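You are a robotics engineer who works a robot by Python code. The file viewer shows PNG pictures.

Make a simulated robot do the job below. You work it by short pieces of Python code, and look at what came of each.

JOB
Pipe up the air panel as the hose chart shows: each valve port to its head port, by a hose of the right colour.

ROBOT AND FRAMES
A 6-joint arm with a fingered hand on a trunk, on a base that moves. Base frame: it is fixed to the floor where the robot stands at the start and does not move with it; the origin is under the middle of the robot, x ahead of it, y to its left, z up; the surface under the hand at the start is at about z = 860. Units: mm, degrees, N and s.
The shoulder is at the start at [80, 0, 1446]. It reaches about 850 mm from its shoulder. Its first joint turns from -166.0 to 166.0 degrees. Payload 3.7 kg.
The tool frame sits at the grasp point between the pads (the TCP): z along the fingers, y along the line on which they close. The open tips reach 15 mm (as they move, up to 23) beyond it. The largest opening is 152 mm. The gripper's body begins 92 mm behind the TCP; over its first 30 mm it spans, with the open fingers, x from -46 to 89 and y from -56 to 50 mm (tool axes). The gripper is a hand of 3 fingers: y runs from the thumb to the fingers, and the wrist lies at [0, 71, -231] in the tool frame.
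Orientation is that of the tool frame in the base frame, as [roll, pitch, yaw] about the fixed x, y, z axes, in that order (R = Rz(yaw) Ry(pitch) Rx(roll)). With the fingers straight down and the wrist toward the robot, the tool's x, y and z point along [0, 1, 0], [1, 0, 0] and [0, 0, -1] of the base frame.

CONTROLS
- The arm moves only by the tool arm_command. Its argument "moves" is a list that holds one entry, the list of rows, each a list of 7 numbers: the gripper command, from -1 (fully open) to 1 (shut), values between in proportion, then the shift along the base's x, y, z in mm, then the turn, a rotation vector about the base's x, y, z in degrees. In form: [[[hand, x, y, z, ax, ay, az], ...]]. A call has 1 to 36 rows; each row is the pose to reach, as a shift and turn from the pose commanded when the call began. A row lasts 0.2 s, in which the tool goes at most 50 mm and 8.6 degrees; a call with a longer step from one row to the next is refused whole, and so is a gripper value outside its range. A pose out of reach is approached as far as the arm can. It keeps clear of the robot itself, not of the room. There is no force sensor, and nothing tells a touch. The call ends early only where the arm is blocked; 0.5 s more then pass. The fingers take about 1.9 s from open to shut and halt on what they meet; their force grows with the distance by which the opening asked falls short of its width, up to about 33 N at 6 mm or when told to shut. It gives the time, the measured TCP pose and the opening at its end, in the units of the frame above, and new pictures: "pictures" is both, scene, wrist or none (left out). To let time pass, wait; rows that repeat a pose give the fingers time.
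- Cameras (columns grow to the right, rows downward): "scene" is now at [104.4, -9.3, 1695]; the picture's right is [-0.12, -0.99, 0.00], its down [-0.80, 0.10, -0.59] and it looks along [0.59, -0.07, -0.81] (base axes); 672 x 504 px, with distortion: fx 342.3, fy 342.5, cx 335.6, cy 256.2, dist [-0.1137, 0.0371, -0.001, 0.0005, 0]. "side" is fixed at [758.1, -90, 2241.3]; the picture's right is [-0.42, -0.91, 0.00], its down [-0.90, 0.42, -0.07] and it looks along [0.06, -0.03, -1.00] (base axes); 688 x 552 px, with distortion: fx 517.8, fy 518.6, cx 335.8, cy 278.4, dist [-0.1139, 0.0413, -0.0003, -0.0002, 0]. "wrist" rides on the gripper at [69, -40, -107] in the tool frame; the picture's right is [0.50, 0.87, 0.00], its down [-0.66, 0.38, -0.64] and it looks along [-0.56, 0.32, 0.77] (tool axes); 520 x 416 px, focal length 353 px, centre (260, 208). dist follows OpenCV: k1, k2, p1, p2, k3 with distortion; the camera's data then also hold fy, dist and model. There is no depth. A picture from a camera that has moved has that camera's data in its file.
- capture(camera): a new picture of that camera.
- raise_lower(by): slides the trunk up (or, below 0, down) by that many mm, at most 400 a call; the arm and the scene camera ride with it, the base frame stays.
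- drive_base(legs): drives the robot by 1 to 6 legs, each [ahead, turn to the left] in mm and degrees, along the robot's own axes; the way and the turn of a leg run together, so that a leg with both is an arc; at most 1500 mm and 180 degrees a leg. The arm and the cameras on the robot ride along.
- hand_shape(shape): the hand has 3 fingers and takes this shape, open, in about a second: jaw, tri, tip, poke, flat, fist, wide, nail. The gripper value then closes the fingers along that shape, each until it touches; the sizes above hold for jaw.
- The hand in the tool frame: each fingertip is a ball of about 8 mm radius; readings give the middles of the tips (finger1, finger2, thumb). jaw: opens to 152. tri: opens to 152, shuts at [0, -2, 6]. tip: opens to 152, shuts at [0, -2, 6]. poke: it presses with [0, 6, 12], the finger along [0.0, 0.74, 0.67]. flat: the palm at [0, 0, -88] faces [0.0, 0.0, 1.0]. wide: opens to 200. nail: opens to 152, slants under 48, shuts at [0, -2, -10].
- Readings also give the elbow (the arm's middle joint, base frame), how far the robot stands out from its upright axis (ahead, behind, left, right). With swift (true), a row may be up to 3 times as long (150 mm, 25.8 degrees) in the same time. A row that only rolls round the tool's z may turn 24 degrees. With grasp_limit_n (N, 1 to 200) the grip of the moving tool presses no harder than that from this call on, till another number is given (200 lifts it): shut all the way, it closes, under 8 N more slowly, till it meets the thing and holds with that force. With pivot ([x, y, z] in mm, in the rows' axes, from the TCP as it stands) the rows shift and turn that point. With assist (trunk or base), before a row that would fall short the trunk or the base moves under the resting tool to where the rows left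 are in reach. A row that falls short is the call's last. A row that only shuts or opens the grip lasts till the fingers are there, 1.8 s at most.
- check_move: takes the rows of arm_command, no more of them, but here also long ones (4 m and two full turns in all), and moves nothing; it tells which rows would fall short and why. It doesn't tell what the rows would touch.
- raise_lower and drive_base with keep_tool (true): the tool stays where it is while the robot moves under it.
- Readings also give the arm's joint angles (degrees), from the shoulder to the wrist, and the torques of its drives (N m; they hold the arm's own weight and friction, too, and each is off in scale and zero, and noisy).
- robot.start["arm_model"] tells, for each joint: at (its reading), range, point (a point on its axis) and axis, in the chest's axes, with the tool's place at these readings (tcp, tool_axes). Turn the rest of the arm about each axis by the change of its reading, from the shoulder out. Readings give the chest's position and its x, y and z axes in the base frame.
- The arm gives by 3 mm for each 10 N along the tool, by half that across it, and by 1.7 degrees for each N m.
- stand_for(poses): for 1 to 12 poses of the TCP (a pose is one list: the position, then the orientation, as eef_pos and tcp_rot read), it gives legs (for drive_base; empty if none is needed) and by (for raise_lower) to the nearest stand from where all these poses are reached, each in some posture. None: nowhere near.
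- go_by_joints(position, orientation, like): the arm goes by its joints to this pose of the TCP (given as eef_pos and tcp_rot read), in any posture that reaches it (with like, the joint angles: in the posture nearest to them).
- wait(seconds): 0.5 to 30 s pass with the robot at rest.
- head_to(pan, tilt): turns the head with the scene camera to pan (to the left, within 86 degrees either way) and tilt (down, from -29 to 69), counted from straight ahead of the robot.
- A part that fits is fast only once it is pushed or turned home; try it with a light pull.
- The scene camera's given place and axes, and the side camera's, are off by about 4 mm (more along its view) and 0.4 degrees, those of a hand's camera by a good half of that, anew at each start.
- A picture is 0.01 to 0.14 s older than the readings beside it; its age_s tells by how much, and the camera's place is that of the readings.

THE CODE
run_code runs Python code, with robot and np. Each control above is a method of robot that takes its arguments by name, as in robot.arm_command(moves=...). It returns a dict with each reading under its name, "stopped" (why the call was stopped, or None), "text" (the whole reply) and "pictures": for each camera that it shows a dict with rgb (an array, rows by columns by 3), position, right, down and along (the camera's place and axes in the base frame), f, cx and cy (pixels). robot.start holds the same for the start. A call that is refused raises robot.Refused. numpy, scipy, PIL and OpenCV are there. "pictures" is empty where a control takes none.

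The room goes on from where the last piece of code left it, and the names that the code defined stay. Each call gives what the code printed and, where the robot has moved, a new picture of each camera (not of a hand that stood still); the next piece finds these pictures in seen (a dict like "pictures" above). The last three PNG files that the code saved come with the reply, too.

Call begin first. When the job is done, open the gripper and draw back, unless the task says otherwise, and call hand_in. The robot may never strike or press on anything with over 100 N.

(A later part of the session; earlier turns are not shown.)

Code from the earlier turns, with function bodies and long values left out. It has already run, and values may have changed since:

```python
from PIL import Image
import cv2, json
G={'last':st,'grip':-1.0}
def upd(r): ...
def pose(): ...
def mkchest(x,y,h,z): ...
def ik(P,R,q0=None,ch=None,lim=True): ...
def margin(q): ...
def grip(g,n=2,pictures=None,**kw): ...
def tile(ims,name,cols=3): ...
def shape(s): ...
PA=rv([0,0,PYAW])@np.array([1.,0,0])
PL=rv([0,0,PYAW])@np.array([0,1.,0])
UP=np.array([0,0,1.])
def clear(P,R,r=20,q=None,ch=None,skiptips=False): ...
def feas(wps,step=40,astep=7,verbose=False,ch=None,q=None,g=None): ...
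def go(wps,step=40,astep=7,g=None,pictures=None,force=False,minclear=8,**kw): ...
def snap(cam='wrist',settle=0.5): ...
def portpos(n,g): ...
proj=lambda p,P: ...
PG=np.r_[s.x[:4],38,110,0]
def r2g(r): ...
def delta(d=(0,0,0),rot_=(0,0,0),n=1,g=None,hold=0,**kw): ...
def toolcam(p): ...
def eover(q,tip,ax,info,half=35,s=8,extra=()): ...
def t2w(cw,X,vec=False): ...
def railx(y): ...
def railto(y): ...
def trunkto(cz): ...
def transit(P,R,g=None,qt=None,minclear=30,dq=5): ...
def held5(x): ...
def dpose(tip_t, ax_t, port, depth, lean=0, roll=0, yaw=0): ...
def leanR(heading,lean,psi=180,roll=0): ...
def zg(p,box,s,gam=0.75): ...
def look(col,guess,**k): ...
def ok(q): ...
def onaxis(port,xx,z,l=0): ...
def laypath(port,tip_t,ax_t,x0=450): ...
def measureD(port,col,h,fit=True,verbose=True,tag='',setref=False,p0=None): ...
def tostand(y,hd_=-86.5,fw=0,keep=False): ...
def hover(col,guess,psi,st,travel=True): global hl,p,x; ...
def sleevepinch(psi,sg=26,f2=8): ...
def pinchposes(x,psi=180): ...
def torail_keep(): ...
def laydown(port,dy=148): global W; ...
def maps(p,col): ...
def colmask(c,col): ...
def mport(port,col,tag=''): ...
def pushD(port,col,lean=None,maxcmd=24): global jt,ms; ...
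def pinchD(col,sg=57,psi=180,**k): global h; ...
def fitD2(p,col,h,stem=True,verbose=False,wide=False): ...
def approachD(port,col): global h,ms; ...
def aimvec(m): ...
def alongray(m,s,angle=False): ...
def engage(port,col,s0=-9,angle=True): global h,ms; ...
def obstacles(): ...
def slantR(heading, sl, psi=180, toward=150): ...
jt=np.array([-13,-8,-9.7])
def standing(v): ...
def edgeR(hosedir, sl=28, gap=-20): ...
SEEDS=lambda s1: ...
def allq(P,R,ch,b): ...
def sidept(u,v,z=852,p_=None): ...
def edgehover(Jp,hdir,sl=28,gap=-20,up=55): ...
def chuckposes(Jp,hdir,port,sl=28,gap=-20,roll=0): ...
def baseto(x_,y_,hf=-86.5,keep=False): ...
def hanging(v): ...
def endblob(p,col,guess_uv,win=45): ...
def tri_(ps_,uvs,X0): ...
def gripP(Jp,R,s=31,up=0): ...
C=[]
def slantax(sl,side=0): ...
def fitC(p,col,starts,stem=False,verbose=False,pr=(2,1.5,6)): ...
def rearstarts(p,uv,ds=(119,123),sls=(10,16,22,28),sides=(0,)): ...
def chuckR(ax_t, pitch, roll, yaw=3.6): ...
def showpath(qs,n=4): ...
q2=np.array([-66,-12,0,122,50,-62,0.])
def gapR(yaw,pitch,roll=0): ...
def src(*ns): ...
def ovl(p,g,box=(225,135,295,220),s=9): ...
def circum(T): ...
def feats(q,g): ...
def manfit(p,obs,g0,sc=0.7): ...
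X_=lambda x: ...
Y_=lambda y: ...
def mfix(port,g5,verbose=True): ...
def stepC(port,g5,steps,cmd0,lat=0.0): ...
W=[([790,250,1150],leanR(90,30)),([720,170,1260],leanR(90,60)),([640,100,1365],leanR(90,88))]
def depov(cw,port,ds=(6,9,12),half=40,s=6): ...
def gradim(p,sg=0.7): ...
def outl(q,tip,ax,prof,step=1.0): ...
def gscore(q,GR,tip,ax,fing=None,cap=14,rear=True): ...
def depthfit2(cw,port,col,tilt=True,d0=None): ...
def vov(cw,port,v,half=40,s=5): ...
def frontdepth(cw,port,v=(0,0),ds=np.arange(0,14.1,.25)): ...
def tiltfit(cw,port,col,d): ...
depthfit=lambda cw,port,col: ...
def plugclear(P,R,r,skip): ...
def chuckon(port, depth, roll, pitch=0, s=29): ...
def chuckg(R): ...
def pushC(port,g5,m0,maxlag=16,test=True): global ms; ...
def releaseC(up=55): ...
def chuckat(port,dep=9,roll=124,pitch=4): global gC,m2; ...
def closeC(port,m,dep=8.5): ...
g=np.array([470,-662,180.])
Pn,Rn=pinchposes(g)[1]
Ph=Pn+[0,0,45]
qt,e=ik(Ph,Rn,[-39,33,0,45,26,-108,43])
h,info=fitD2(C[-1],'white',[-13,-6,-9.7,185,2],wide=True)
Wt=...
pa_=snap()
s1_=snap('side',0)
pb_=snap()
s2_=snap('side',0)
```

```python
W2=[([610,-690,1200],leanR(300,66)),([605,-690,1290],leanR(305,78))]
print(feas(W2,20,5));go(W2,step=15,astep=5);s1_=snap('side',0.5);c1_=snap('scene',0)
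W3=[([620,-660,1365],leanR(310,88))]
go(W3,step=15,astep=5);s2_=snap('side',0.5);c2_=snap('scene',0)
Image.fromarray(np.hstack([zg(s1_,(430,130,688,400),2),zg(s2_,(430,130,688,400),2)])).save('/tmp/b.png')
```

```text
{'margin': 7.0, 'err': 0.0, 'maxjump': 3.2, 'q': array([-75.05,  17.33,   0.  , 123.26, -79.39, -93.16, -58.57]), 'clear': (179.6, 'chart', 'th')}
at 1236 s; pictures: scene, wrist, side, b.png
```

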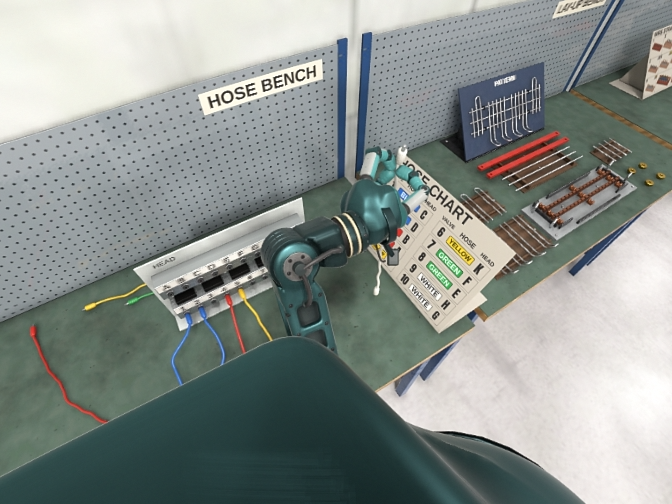

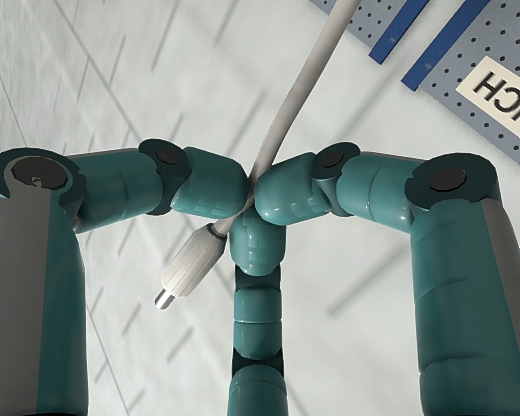

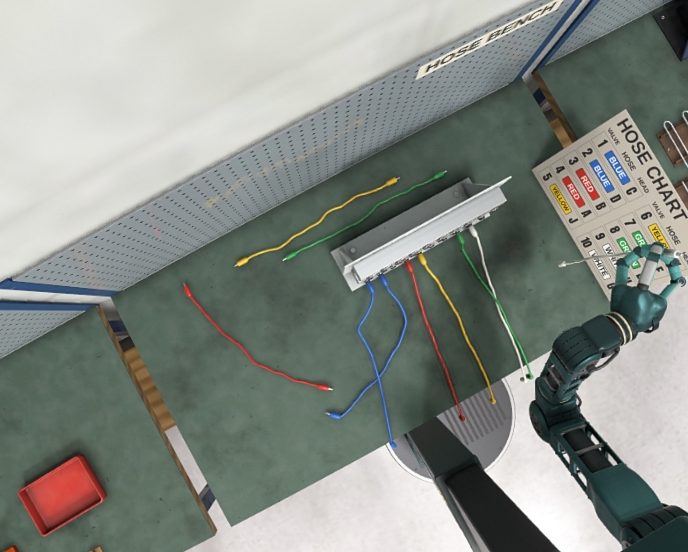

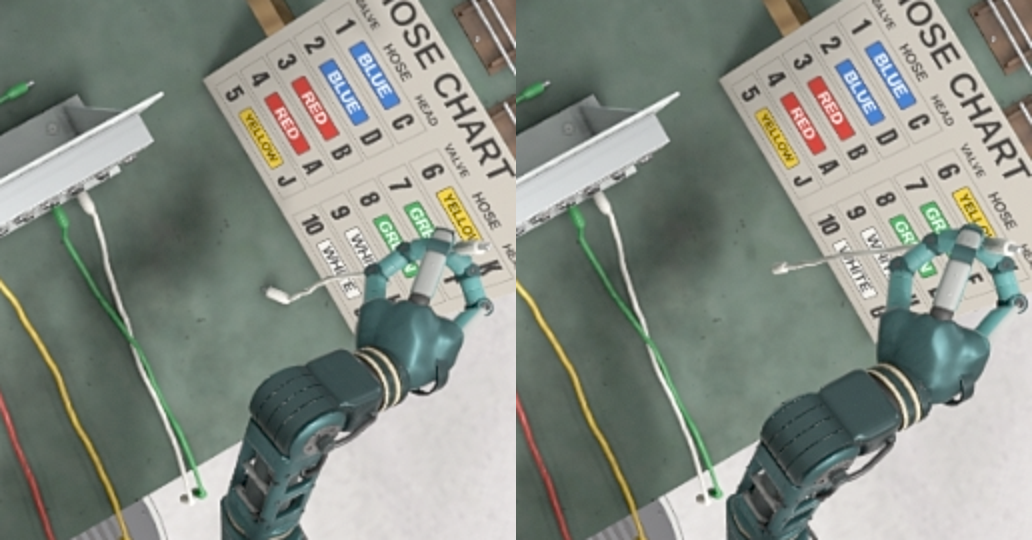

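```python
def laydown(port,dy=148,l0=0,x0=455):
    global W
    tip_t,ax_t=held5(h);bx,by,_=G['last']['robot x, y, heading']
    go([([bx+400,by-60,1365],leanR(90,90))],step=30)
    railto(portpos(port,PG)[1]+dy+l0*0.5)
    W=laypath(port,tip_t,ax_t);W[0]=(onaxis(port,x0,1345,l0),leanR(98,90));W[1]=(onaxis(port,x0,1300,l0),leanR(98,90))
    W[2]=(W[2][0]+PL*l0*0.7,W[2][1]);W[3]=(W[3][0]+PL*l0*0.3,W[3][1]);print(feas(W,25,6))
    go([(onaxis(port,560,1365,l0),leanR(92,90))]+W[:1],step=20,astep=6);upd(robot.wait(seconds=1));go(W[1:],step=25,astep=5.5)
    upd(robot.raise_lower(by=-80.,keep_tool=True))
W4=[([700,-520,1365],leanR(350,88)),([680,-420,1365],leanR(40,88)),([609,-381,1365],leanR(90,88))]
go(W4,step=25,astep=6)
pa_=snap();h,info=fitD2(pa_,'white',[-16,-9,-9.7,186,2],wide=True);print(h.round(1),round(info['rms'],2),info['n'])
h=np.array([-16,-9,-9.7,186,2.]) if abs(h[4])>8 else h
laydown('10',l0=-60,x0=462)
pb_=snap();h,info=fitD2(pb_,'wp',h,wide=True);print(h.round(1),round(info['rms'],2),info['n'])
Image.fromarray(eover(toolcam(pb_),*held5(h),info,half=45,s=6)).save('/tmp/b.png')
```

```text
[-15.2  -8.2  -9.7 184.   -1.5] 0.43 63
{'margin': 2.1, 'err': 0.0, 'maxjump': 14.3, 'q': array([-90.3 ,  35.9 ,   0.  ,  46.87, -40.26, -82.91, -89.57]), 'clear': (56.5, 'headfit', 'palm')}
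[-15.9  -8.6  -9.7 184.9 -11. ] 0.36 130
at 1262 s; pictures: scene, wrist, side, b.png
```

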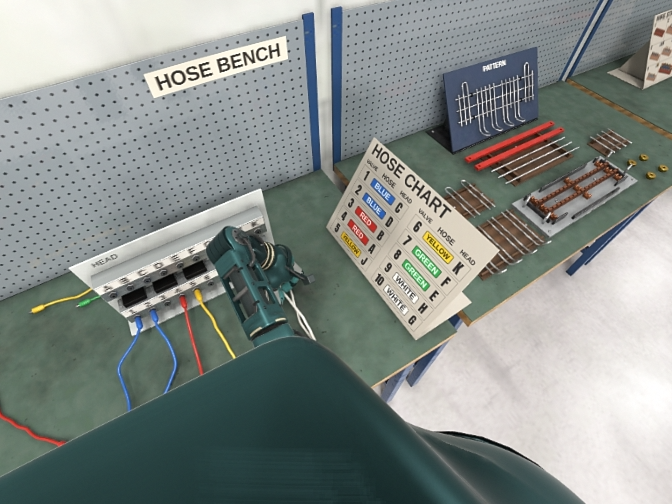

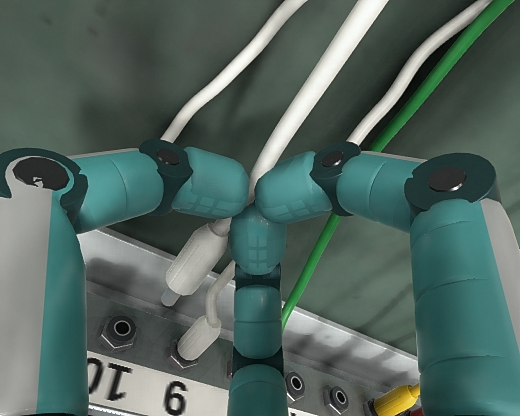

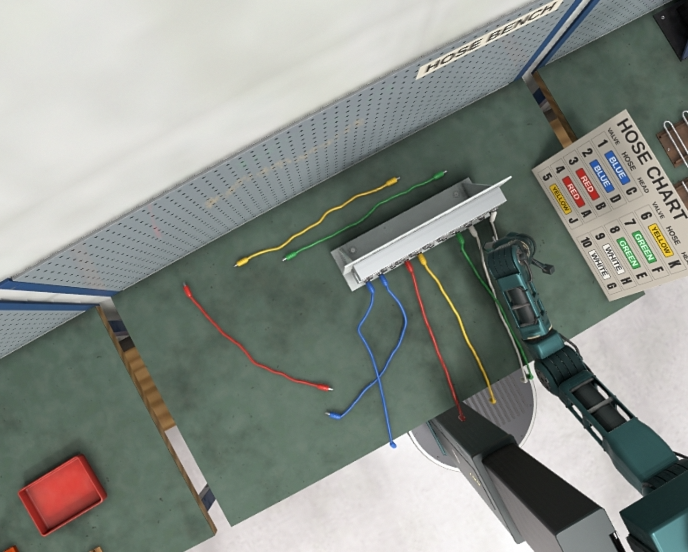

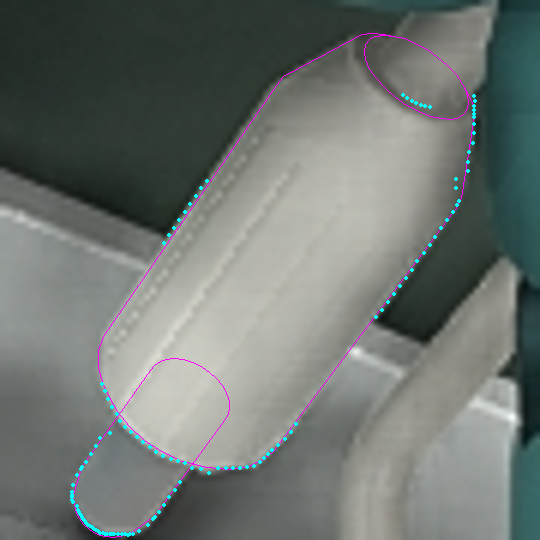

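```python
ps=snap('side',0);pc=snap('scene',0)
Image.fromarray(np.hstack([zg(ps,(440,180,600,400),4),zg(pc,(200,190,360,410),4)])).save('/tmp/a.png')
```

```text
at 1262 s; pictures: a.png
```

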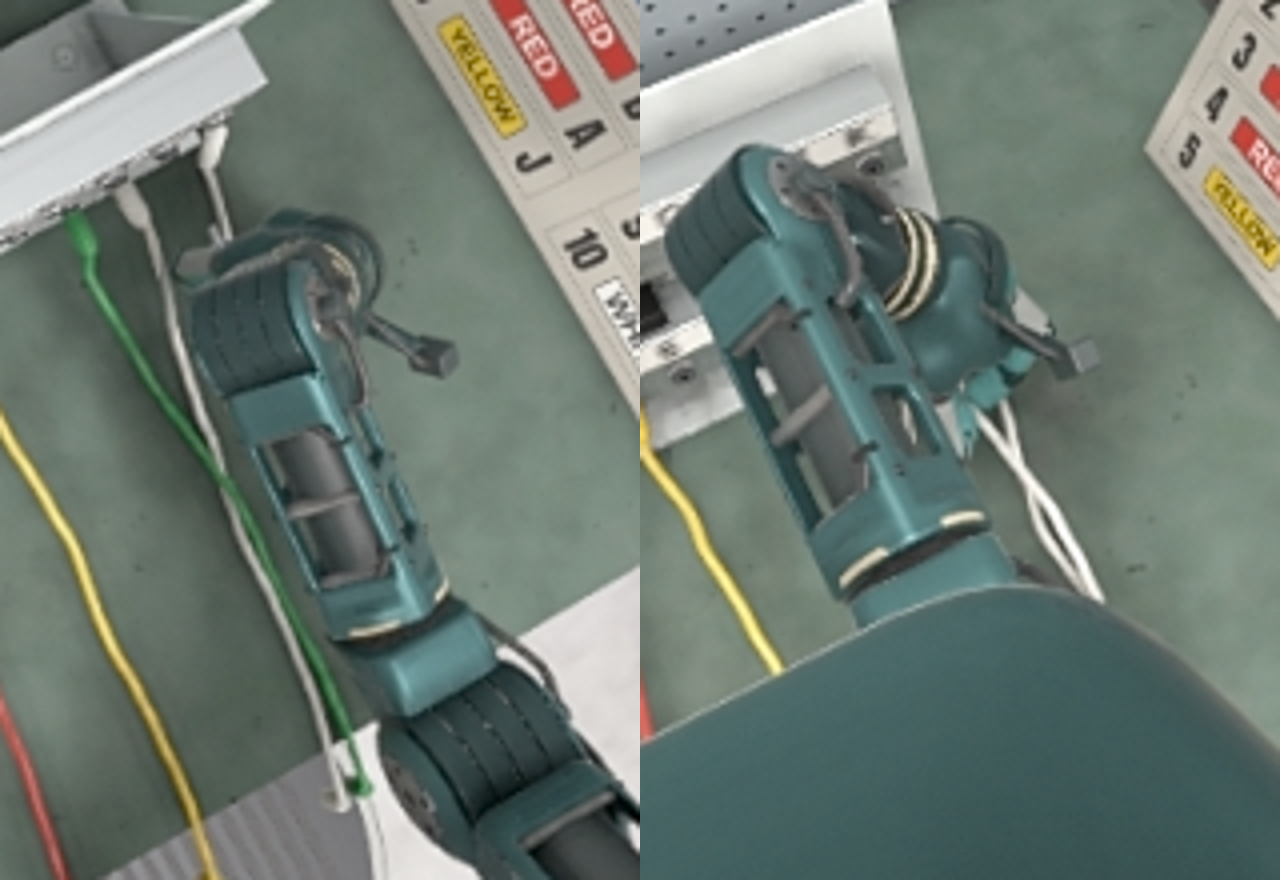

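```python
tip_t,ax_t=held5(np.array([-15.9,-8.6,-9.7,185,0.]))
b=G['last']['robot x, y, heading'];print(b)
def laypath2(port,tip_t,ax_t,l0=0,x0=385,hd0=100):
    Pd,Rd=dpose(tip_t,ax_t,port,-50,0)
    return [(onaxis(port,x0,1350,l0),leanR(hd0,90)),(onaxis(port,x0,1255,l0),leanR(hd0,90)),(onaxis(port,480,1250,l0*.9),leanR(88,84)),(onaxis(port,590,1215,l0*.7),leanR(60,72)),(onaxis(port,690,1150,l0*.4),leanR(20,58)),(onaxis(port,710,1070),leanR(4,44)),(onaxis(port,705,995),leanR(4,28)),(Pd+[0,0,8],Rd)]
for by in (-419,-380,-340):
  for hd0 in (100,120,135):
    ch=mkchest(railx(by),by,-86.5,1475);q=np.array([-20,30,0,110,84,-87,-130.]);out=[]
    for P_,R_ in laypath2('10',tip_t,ax_t,-50,395,hd0):
        q,e=ik(P_,R_,q,ch);out.append((round(margin(q)),round(e)))
        if len(out)==2: q2=q.round()
    print(by,hd0,out,q2)
```

```text
[215.8, -415.0, -87.0]
-419 100 [(1, 0), (0, 40), (7, 0), (24, 0), (20, 0), (36, 0), (33, 0), (32, 0)] [ -19.   18.    0.  101.  110. -115. -146.]
-419 120 [(0, 40), (0, 92), (7, 0), (24, 0), (20, 0), (36, 0), (33, 0), (32, 0)] [ -29.   25.    0.   89.  114. -115. -146.]
-419 135 [(0, 72), (0, 135), (7, 0), (24, 0), (20, 0), (36, 0), (33, 0), (32, 0)] [ -36.   30.    0.   81.  117. -115. -147.]
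-380 100 [(0, 15), (0, 55), (4, 0), (21, 0), (23, 0), (36, 0), (37, 0), (35, 0)] [ -17.   24.    0.   91.  109. -115. -149.]
-380 120 [(0, 64), (0, 116), (4, 0), (21, 0), (23, 0), (36, 0), (37, 0), (35, 0)] [ -26.   32.    0.   78.  112. -115. -151.]
-380 135 [(0, 103), (0, 168), (4, 0), (21, 0), (23, 0), (36, 0), (37, 0), (35, 0)] [ -33.   38.    0.   66.  111. -115. -155.]
-340 100 [(0, 34), (0, 72), (2, 0), (17, 0), (26, 0), (38, 0), (41, 0), (39, 0)] [ -15.   31.    0.   79.  106. -115. -155.]
-340 120 [(0, 94), (0, 143), (2, 0), (17, 0), (26, 0), (38, 0), (41, 0), (39, 0)] [ -24.   40.    0.   61.  105. -115. -161.]
-340 135 [(0, 142), (0, 203), (2, 0), (17, 0), (26, 0), (38, 0), (41, 0), (39, 0)] [ -30.   50.    0.   40.   94. -115. -172.]
at 1262 s; pictures: none, as the robot has not moved
```

```python
def laypath3(port,tip_t,ax_t,l0=0,x0=390,hd0=90):
    Pd,Rd=dpose(tip_t,ax_t,port,-50,0)
    return [(onaxis(port,x0,1350,l0),leanR(hd0,90))],[(onaxis(port,480,1255,l0*.9),leanR(82,84)),(onaxis(port,590,1215,l0*.7),leanR(55,72)),(onaxis(port,690,1150,l0*.4),leanR(20,58)),(onaxis(port,710,1070),leanR(4,44)),(onaxis(port,705,995),leanR(4,28)),(Pd+[0,0,8],Rd)]
for by in (-450,-415):
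  for hd0 in (70,80,90,100):
    ch=mkchest(railx(by),by,-86.5,1475);q=np.array([-20,30,0,110,84,-87,-130.]);out=[];A_,B_=laypath3('10',tip_t,ax_t,-50,395,hd0)
    q,e=ik(*A_[0],q,ch);out.append((round(margin(q)),round(e)));q2=q.round();ch=mkchest(railx(by),by,-86.5,1395)
    for P_,R_ in B_:
        q,e=ik(P_,R_,q,ch);out.append((round(margin(q)),round(e)))
    print(by,hd0,out,q2)
print(robot.check_move(moves=[[[1,0,0,0,0,0,0]]])['text'][:200])
```

```text
-450 70 [(12, 0), (14, 0), (9, 0), (9, 0), (22, 0), (18, 0), (16, 0)] [  -3.   12.    0.  135.  110. -103. -121.]
-450 80 [(10, 0), (14, 0), (9, 0), (9, 0), (22, 0), (18, 0), (16, 0)] [  -9.   16.    0.  129.  113. -105. -122.]
-450 90 [(6, 0), (14, 0), (9, 0), (9, 0), (22, 0), (18, 0), (16, 0)] [ -15.   19.    0.  123.  116. -109. -123.]
-450 100 [(3, 0), (14, 0), (9, 0), (9, 0), (22, 0), (18, 0), (16, 0)] [ -21.   22.    0.  118.  119. -112. -124.]
-415 70 [(11, 0), (12, 0), (15, 0), (11, 0), (25, 0), (21, 0), (18, 0)] [  -2.   17.    0.  128.  110. -104. -123.]
-415 80 [(8, 0), (12, 0), (15, 0), (11, 0), (25, 0), (21, 0), (18, 0)] [  -8.   20.    0.  121.  113. -107. -125.]
-415 90 [(4, 0), (12, 0), (15, 0), (11, 0), (25, 0), (21, 0), (18, 0)] [ -14.   23.    0.  116.  116. -111. -126.]
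-415 100 [(0, 0), (12, 0), (15, 0), (11, 0), (25, 0), (21, 0), (18, 0)] [ -19.   26.    0.  110.  119. -115. -127.]
every row is in reach
fingertips at the last pose, as now bent (base frame): [[695.0, -534.0, 931.0], [708.0, -532.0, 930.0], [704.0, -550.0, 930.0]]
at 1262 s; pictures: scene, wrist, side
```

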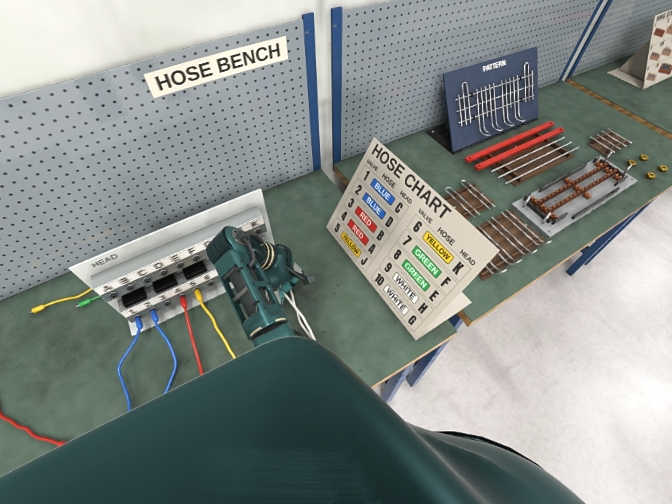

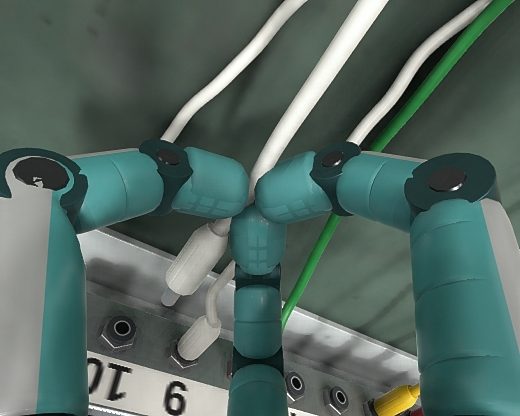

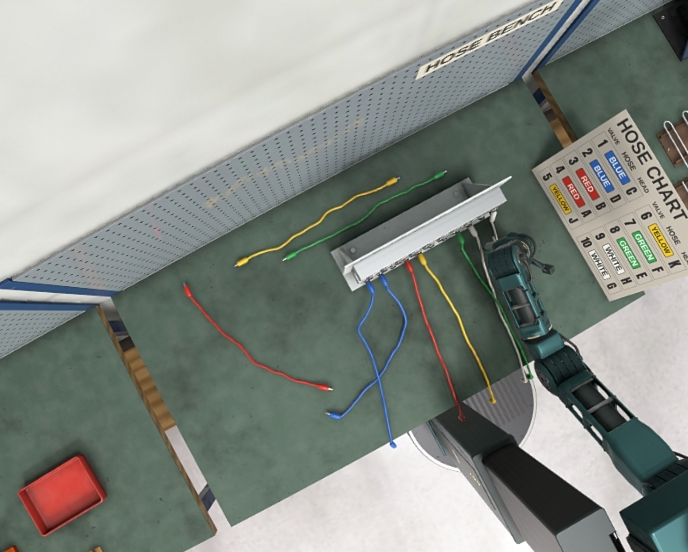

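```python
A_,B_=laypath3('10',tip_t,ax_t,-50,395,75)
Wb=B_[::-1][1:5]+[(onaxis('10',560,1285,-45),leanR(70,88))]
print(feas(Wb,25,6));go(Wb,step=25,astep=6);trunkto(1475)
go(A_,step=15,astep=5);ps=snap('side',1.5);pw=snap('wrist',0)
print(pose()[0])
Image.fromarray(zg(ps,(440,220,688,480),3)).save('/tmp/a.png')
```

```text
{'margin': 8.1, 'err': 0.0, 'maxjump': 10.9, 'q': array([ -30.79,   24.86,    0.  ,  119.37,   85.95,  -88.97, -126.96]), 'clear': (60.6, 'headfit', 'f2')}
[ 398.8 -613.8 1349.9]
at 1274 s; pictures: scene, wrist, side, a.png
```

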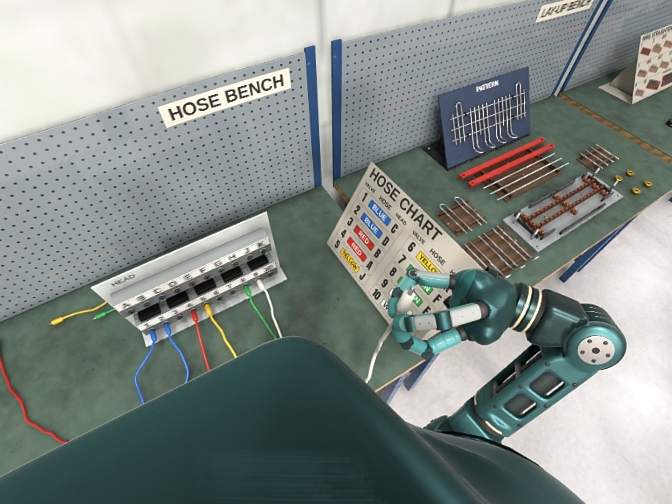

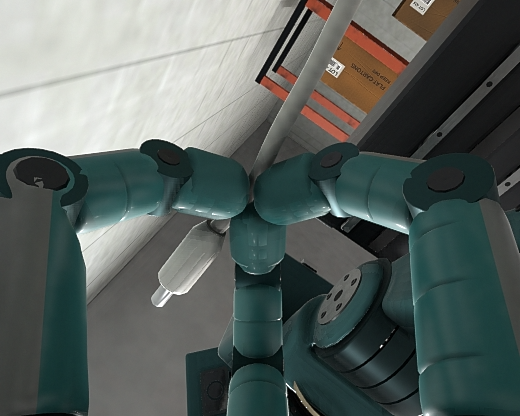

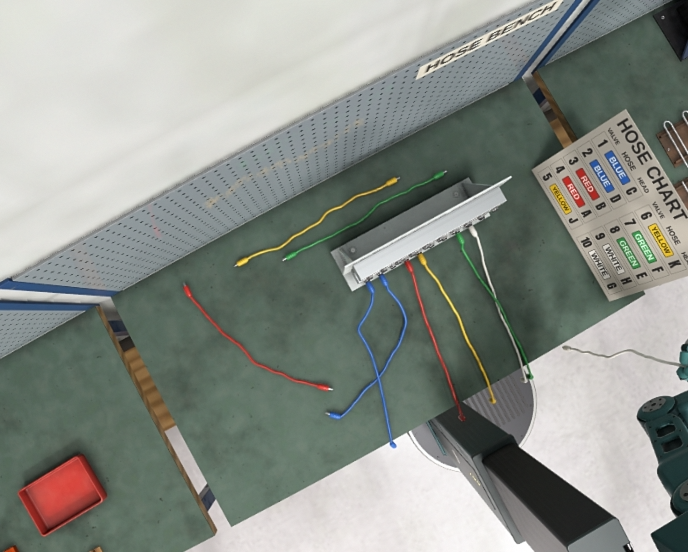

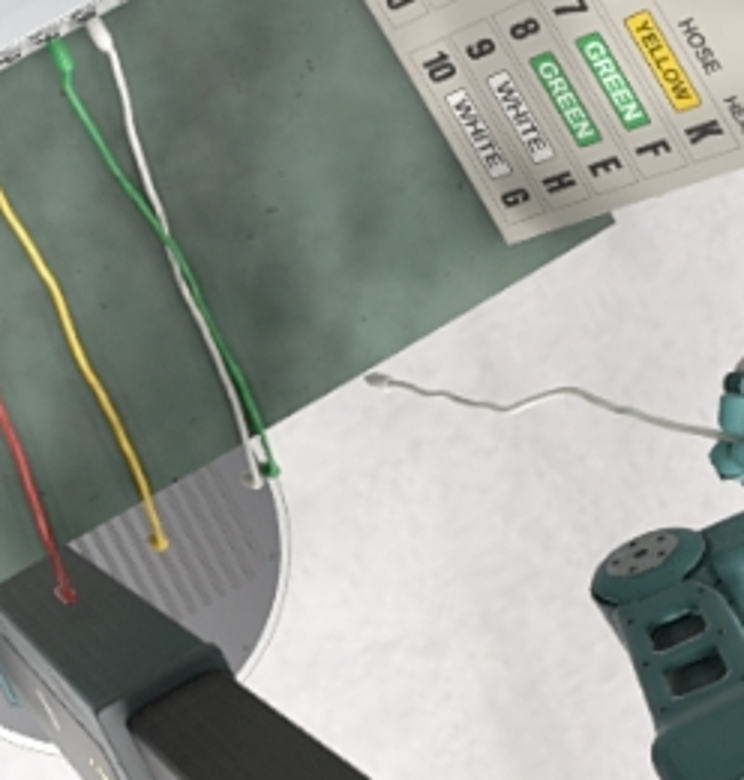

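```python
print(sidept(562,346,z=910),sidept(562,339,z=860))
Wn=[(pose()[0]+[-22,-10,0],leanR(68,90))];print(feas(Wn,10,4))
go(Wn,step=8,astep=3);upd(robot.wait(seconds=1));trunkto(1395);ps=snap('side',0.8)
Image.fromarray(zg(ps,(440,220,688,480),3)).save('/tmp/a.png')
```

```text
[ 427.44 -588.6   910.  ] [ 432.03 -615.6   860.  ]
{'margin': 9.7, 'err': 0.0, 'maxjump': 2.6, 'q': array([   1.67,   17.33,    0.  ,  126.5 ,  112.01, -105.31, -123.16]), 'clear': (213.1, 'chart', 'cam')}
at 1280 s; pictures: scene, wrist, side, a.png
```

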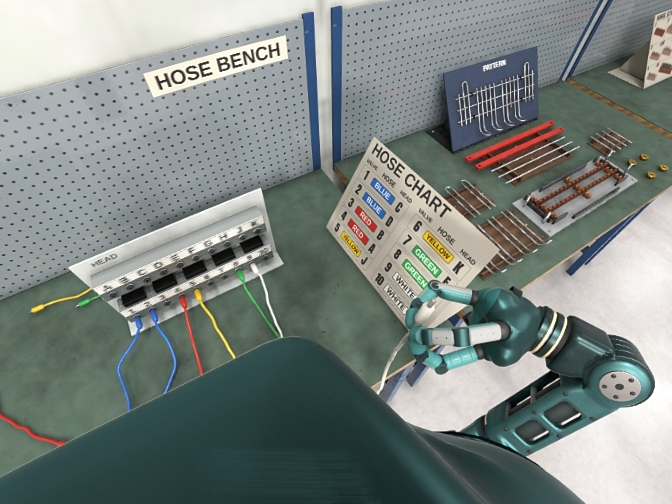

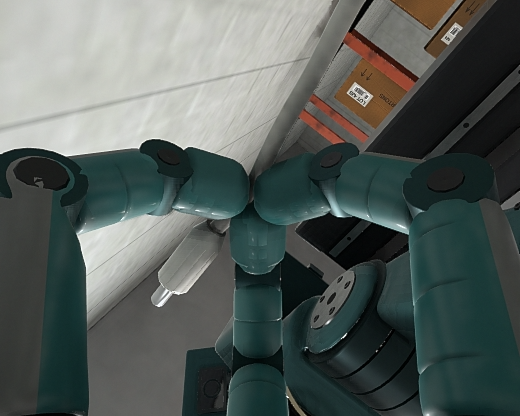

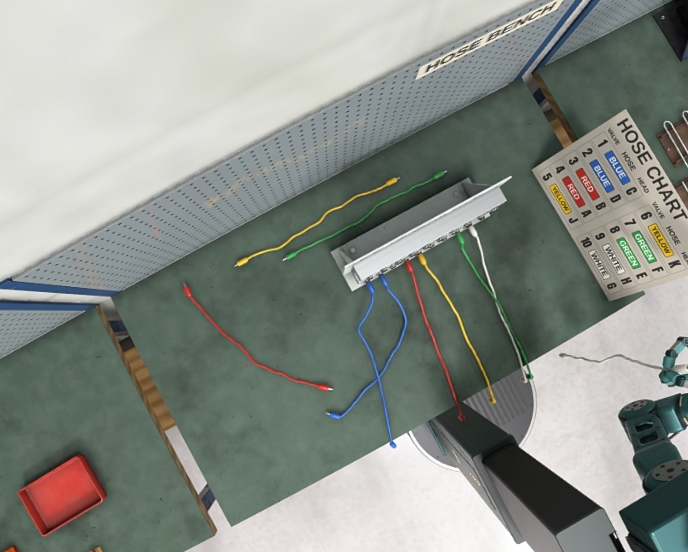

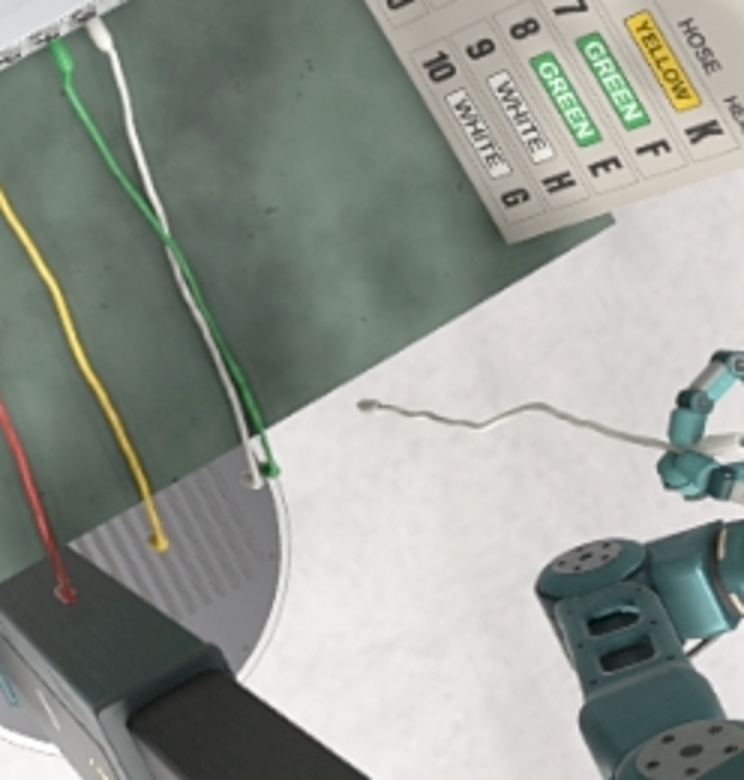

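```python
def laypath4(port,tip_t,ax_t,l0=0):
    Pd,Rd=dpose(tip_t,ax_t,port,-50,0)
    return [(onaxis(port,440,1225,l0),leanR(62,88)),(onaxis(port,520,1200,l0*.85),leanR(52,80)),(onaxis(port,600,1160,l0*.6),leanR(38,68)),(onaxis(port,680,1090,l0*.3),leanR(15,50)),(onaxis(port,705,1035),leanR(6,37)),(onaxis(port,705,985),leanR(4,25)),(Pd+[0,0,8],Rd)]
W=laypath4('10',tip_t,ax_t,-55);print(feas(W,20,5))
go(W,step=18,astep=4.5)
pb_=snap();h,info=fitD2(pb_,'wp',h,wide=True);print(h.round(1),round(info['rms'],2),info['n'])
Image.fromarray(eover(toolcam(pb_),*held5(h),info,half=45,s=6)).save('/tmp/b.png')
```

```text
{'margin': 6.1, 'err': 0.0, 'maxjump': 10.4, 'q': array([ -90.1 ,   32.35,    0.  ,   70.97,  -40.12,  -96.74, -102.74]), 'clear': (60.2, 'headfit', 'palm')}
[-14.4  -9.6  -9.7 187.9  -7.7] 0.27 101
at 1289 s; pictures: scene, wrist, side, b.png
```

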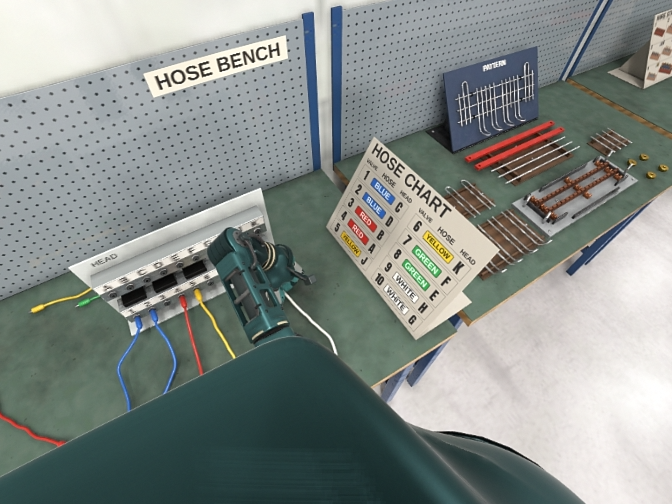

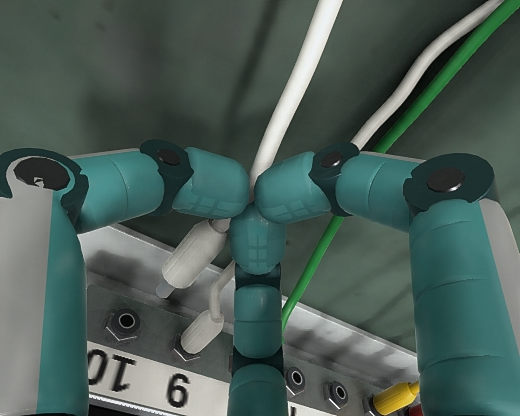

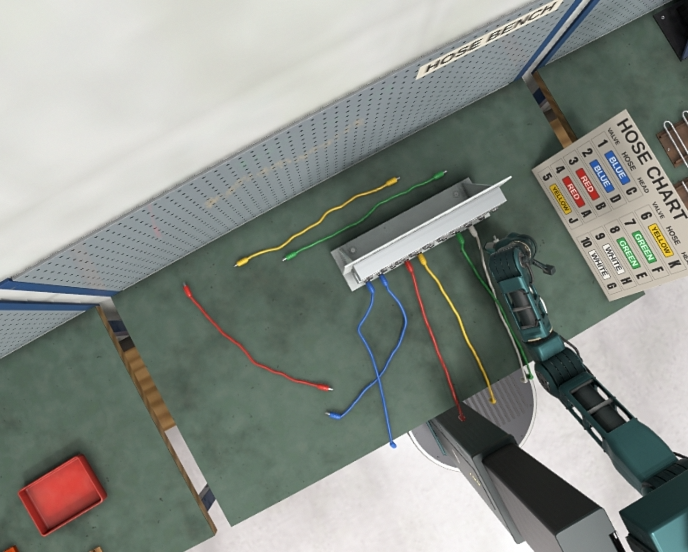

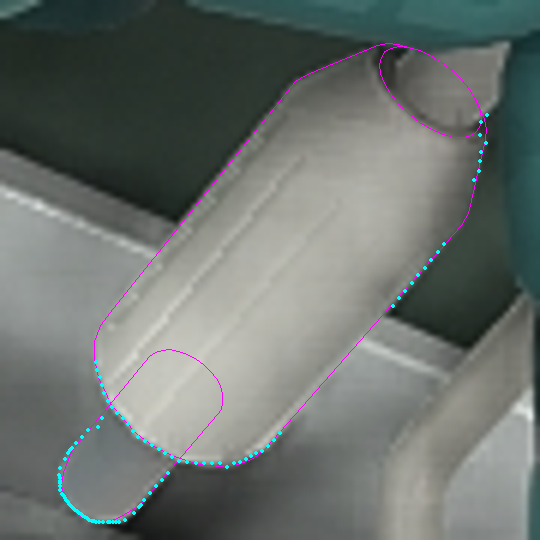

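```python
if '_measureD' not in globals(): _measureD=measureD
def measureD(port,col,h,**k):
    m=_measureD(port,col,h,**k);hv=np.array(m['h'],float)
    if hv[4]<1: hv[4]=1;m['ax']=t2w(m['cw'],held5(hv)[1],True)
    return m
approachD('10','wp');print(clear(*pose(),10))
```

```text
dlu [-51.6  -0.7  14.6] s -49.1 perp [-13.7   9.4 -13.8] ang [-3.3  7.8] h  sh [0. 0.] ['6', '7', '10'] [ 0.1  3.3 -0.5] tq6 0.45
 dlu [-22.2   0.2  -0.4] s -17.0 perp [ -9.3   4.2 -10.1] ang [0.  8.6] h  sh [0. 0.] ['6', '7', '10'] [-0.6  3.9 -0.5] tq6 0.38
 dlu [-13.3  -4.9   9.7] s -17.2 perp [ 0.1 -0.3 -0.1] ang [-0.8  8.6] h [-14.   -9.4  -9.7 188.7  -7.8] sh [0. 0.] 0.95 [-0.4  2.5  0.1] tq6 0.41
 dlu [-6.1 -2.1  5.4] s -8.4 perp [0.4 0.3 0.7] ang [0.2 8.7] h [-14.2  -9.5  -9.7 188.6  -7.3] sh [0. 0.] 0.95 [-0.5  3.4  0.3] tq6 0.43
 dlu [-2.2 -1.1  3. ] s -3.7 perp [ 0.7 -0.   0.9] ang [0.1 8.7] h  sh [ 0.1 -0.2] 0.94 [-0.4  3.3  0.6] tq6 0.46
 dlu [-1.7 -0.5  2. ] s -2.6 perp [0.3 0.2 0.5] ang [0.2 8.6] h  sh [ 2.2 -1.9] 0.96 [-0.4  3.  -1.1] tq6 0.38
(12.7, 'headfit', 'palm')
at 1298 s; pictures: scene, wrist, side, a.png
```

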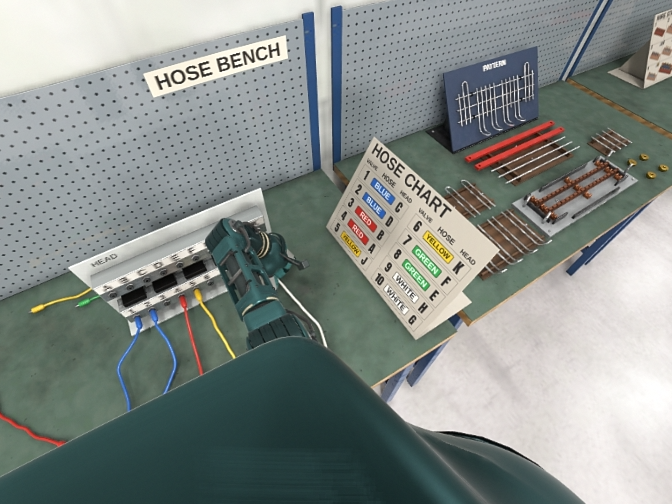

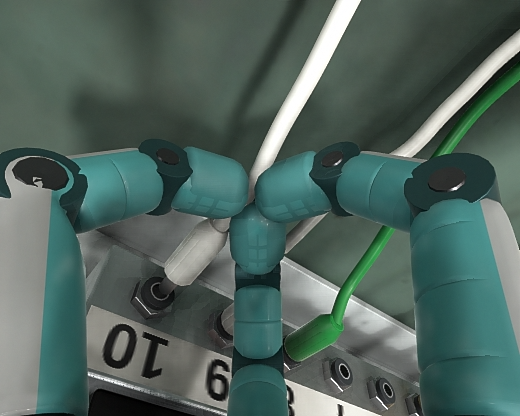

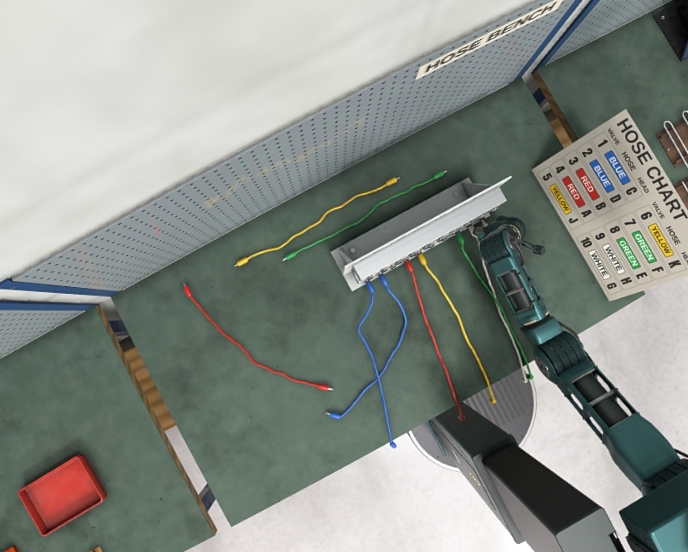

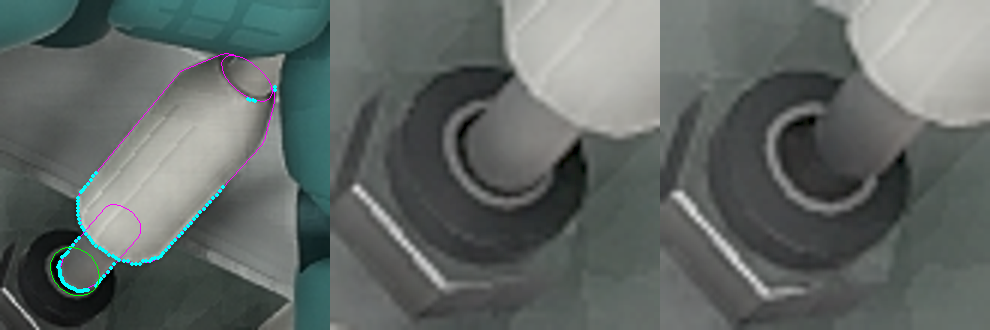

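```python
m=measureD('10','wp',h);print(m['info']['rms'],m['info']['n'])
u,v=proj(toolcam(m['p']),m['tip_t'])[0].round().astype(int)
Image.fromarray(np.hstack([cv2.resize(m['im'],(660,660),interpolation=cv2.INTER_CUBIC),zg(m['p'],(u-27,v-27,u+28,v+28),12,0.6)])).save('/tmp/a.png')
```

```text
dlu [-2.   0.6  0.4] s -1.6 perp [-0.8  1.  -0.5] ang [2.  6.5] h [-13.7  -9.7  -9.7 186.8  -5.1] sh [0. 0.] 0.95 [-0.4  2.9 -1.1] tq6 0.44
0.25238848307556816 102
at 1298 s; pictures: scene, wrist, side, a.png
```

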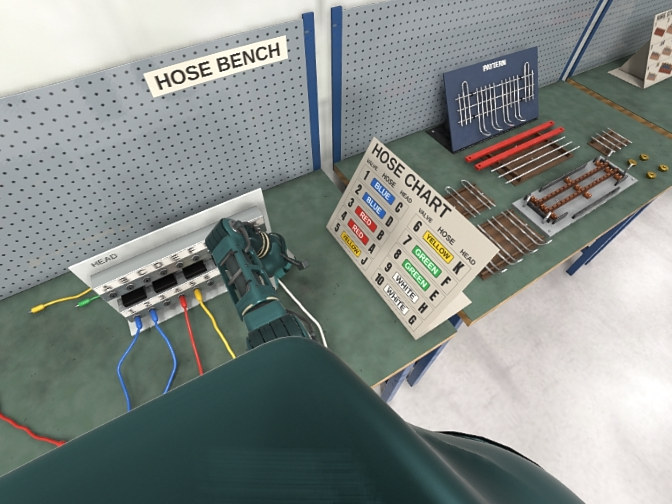

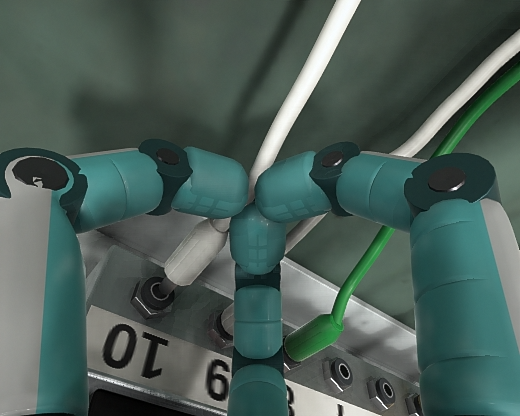

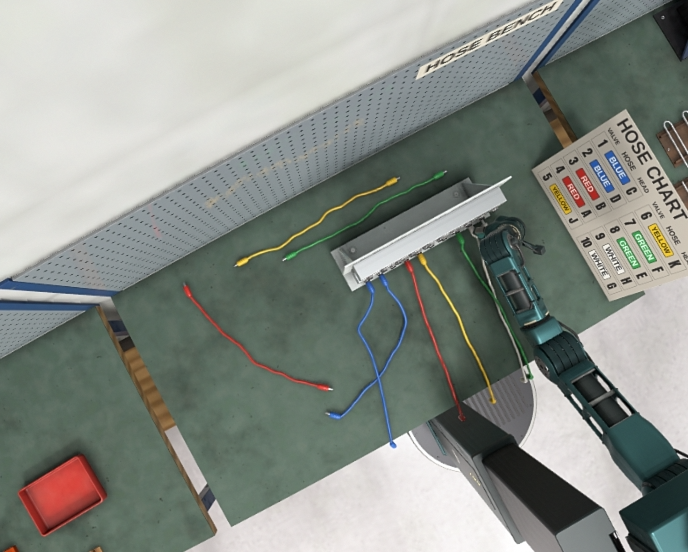

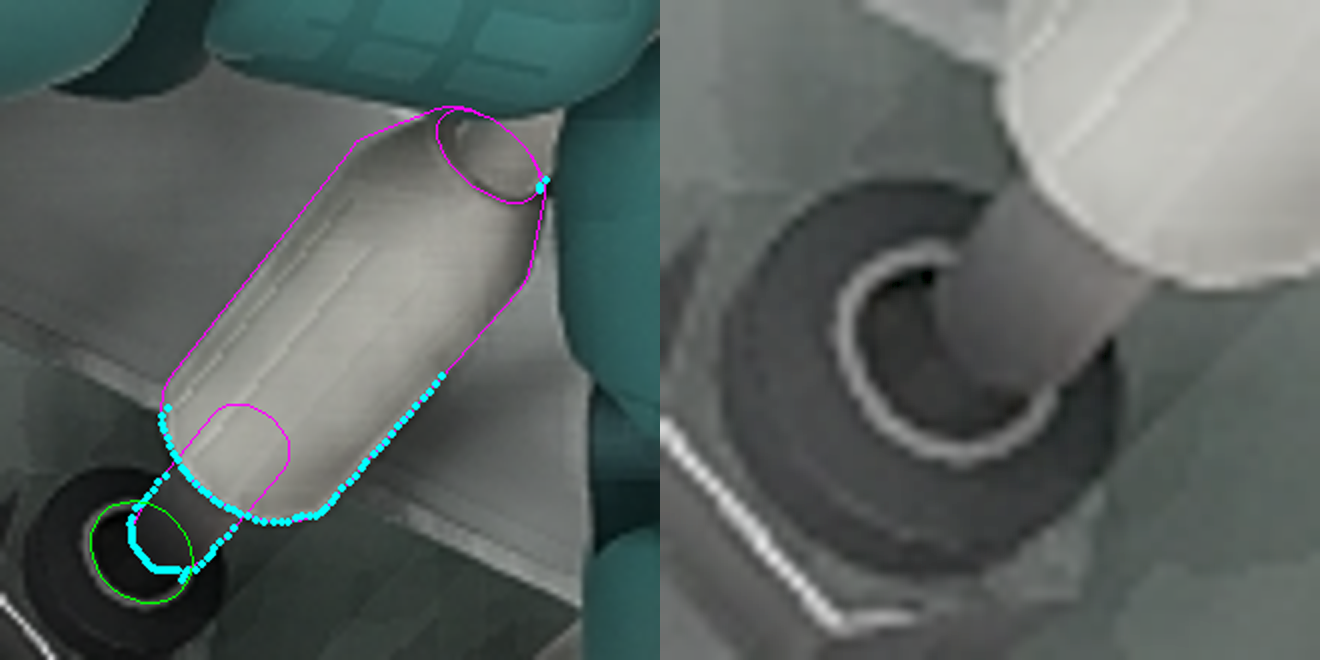

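```python
h=m['h'];ms=[m];engage('10','wp',s0=-6,angle=True);print(clear(*pose(),10))
```

```text
dlu [-5.4 -1.7  4.2] s -7.0 perp [0.1 0.1 0.1] ang [-0.1  6.2] h [-13.4  -9.5  -9.7 187.2  -5.3] sh [0. 0.] 0.96 [-0.4  3.   0.4] tq6 0.32
 dlu [-3.3 -1.5  3.6] s -5.1 perp [ 0.6 -0.1  0.7] ang [-0.1  6.2] h  sh [-0.9  0.7] 0.95 [-0.4  2.7  1.8] tq6 0.36
 dlu [-2.2 -0.3  2.1] s -3.0 perp [0.1 0.4 0.4] ang [-0.2  6.1] h  sh [-1.   0.7] 0.95 [-0.4  2.3  0.4] tq6 0.41
 dlu [-1.2 -0.8  1.4] s -2.0 perp [ 0.3 -0.2  0.3] ang [-0.2  6.2] h  sh [-0.5  0.8] 0.94 [-0.4  3.3  1.2] tq6 0.39
 dlu [ 0.7  0.  -0. ] s 0.6 perp [ 0.3 -0.1  0.3] ang [-0.2  6.3] h  sh [-0.9  1.1] 0.95 [-0.4  2.8 -0.4] tq6 0.76
(10.5, 'headfit', 'palm')
at 1305 s; pictures: scene, wrist, side, a.png
```

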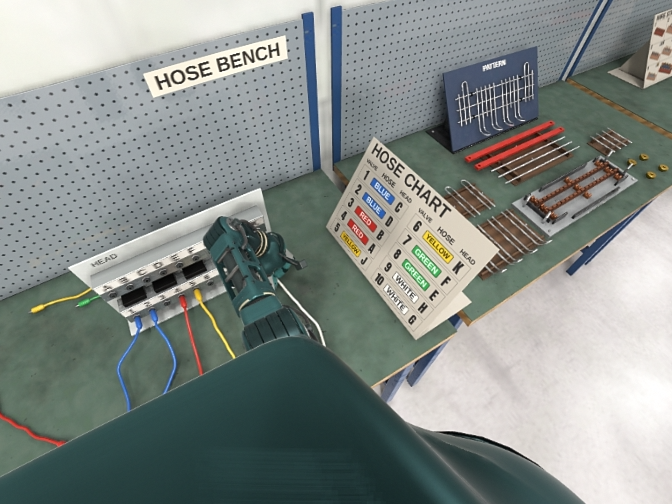

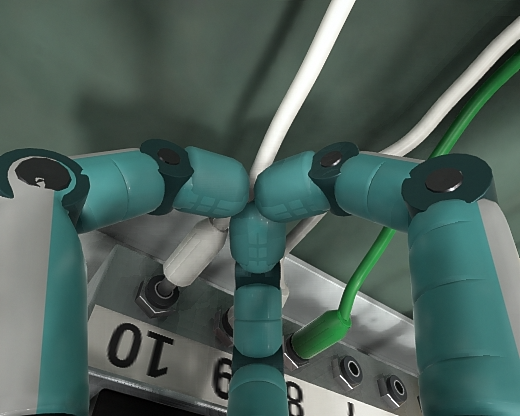

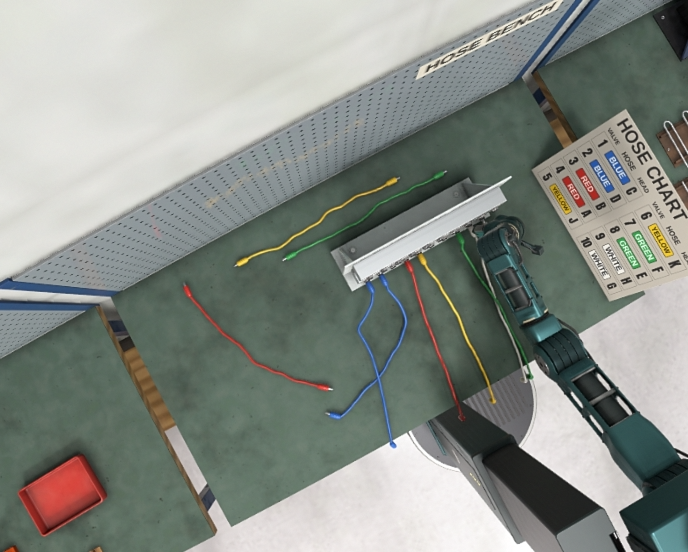

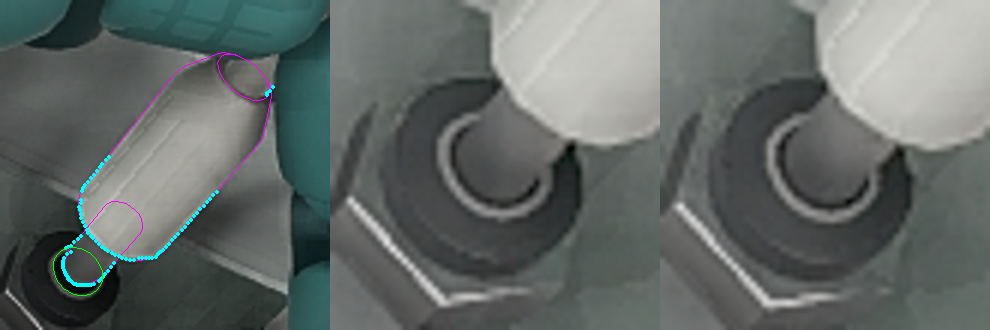

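```python
def preins(port,col,tqmax=3.2):
    global ms,jt
    jt=h[:3].copy();grip(1,2,grasp_limit_n=25);ms=[mport(port,col)];cmd=0;tq0=0.42
    while cmd<24:
        e=ms[-1]['e'];gn=0.3 if ms[-1]['dep']<2 else 0.6;lat=-(PL*np.clip(e[1]*gn,-1.5,1.5)+UP*np.clip(e[2]*gn,-1.5,1.5))
        st=2.0 if ms[-1]['dep']<6 else 2.5;dl=0
        if clear(pose()[0]+PA*st,pose()[1],10)[0]<6: dl=1.5
        delta(PA*st+lat,-PL*dl,n=2,pivot=list(map(float,pose()[1]@jt)));cmd+=st
        ms.append(mport(port,col,tag='cmd %.1f'%cmd));d_=ms[-1]['dep'];tq=ms[-1]['tq']-tq0
        if d_>11.4 or tq>(tqmax if d_>6.5 else 1.6) or abs(ms[-1]['e'][1:]).max()>6: break
    sel=ms[:1]+ms[-5:];tile([vov(k['cw'],port,[k['dep'],0,0],s=4) for k in sel],'a.png',3);return ms[-1]['dep'],tq
print(preins('10','wp'))
```

```text
depth 0.0 hand [ 1.1  0.5 -4.5] trk 0.95 clr 10.4 tq [3.24, -0.04, 0.73, 0.31] 1.4
cmd 2.0 depth 0.5 hand [ 1.3  0.3 -3.1] trk 0.94 clr 8.6 tq [4.45, -0.19, 1.35, 0.57] 1.5
cmd 4.0 depth 1.75 hand [ 2.8  0.5 -2.4] trk 0.94 clr 7.4 tq [4.51, -0.16, 1.57, 0.58] 1.5
cmd 6.0 depth 3.75 hand [ 3.6 -0.1 -1.2] trk 0.92 clr 7.0 tq [4.87, -0.35, 1.67, 0.7] 1.5
cmd 8.0 depth 7.0 hand [ 8.1  0.8 -1.6] trk 0.94 clr 4.3 tq [4.48, -0.26, 1.7, 0.74] 1.5
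cmd 10.5 depth 7.75 hand [7.1 0.3 0.6] trk 0.93 clr 5.8 tq [4.38, -0.29, 1.96, 0.68] 1.5
cmd 13.0 depth 8.75 hand [ 9.4 -0.3 -0.2] trk 0.92 clr 3.4 tq [5.24, -0.5, 2.15, 0.83] 1.5
cmd 15.5 depth 9.25 hand [11.5  0.1 -0.1] trk 0.93 clr 3.3 tq [6.12, -0.6, 2.5, 0.94] 1.1
cmd 18.0 depth 9.25 hand [14.1  0.5 -1.2] trk 0.93 clr 3.2 tq [5.07, -0.34, 2.75, 0.92] 1.1
cmd 20.5 depth 9.5 hand [16.4  0.  -1.9] trk 0.93 clr 1.1 tq [6.27, -0.51, 3.11, 1.08] 1.2
cmd 23.0 depth 9.5 hand [16.2 -0.3 -1.2] trk 0.95 clr 2.1 tq [6.2, -0.46, 3.15, 1.11] 1.1
cmd 25.5 depth 9.5 hand [17.8 -0.9 -1.6] trk 0.94 clr 1.2 tq [7.69, -0.72, 3.48, 1.16] 0.7
(9.5, 3.06)
at 1321 s; pictures: scene, wrist, side, a.png
```

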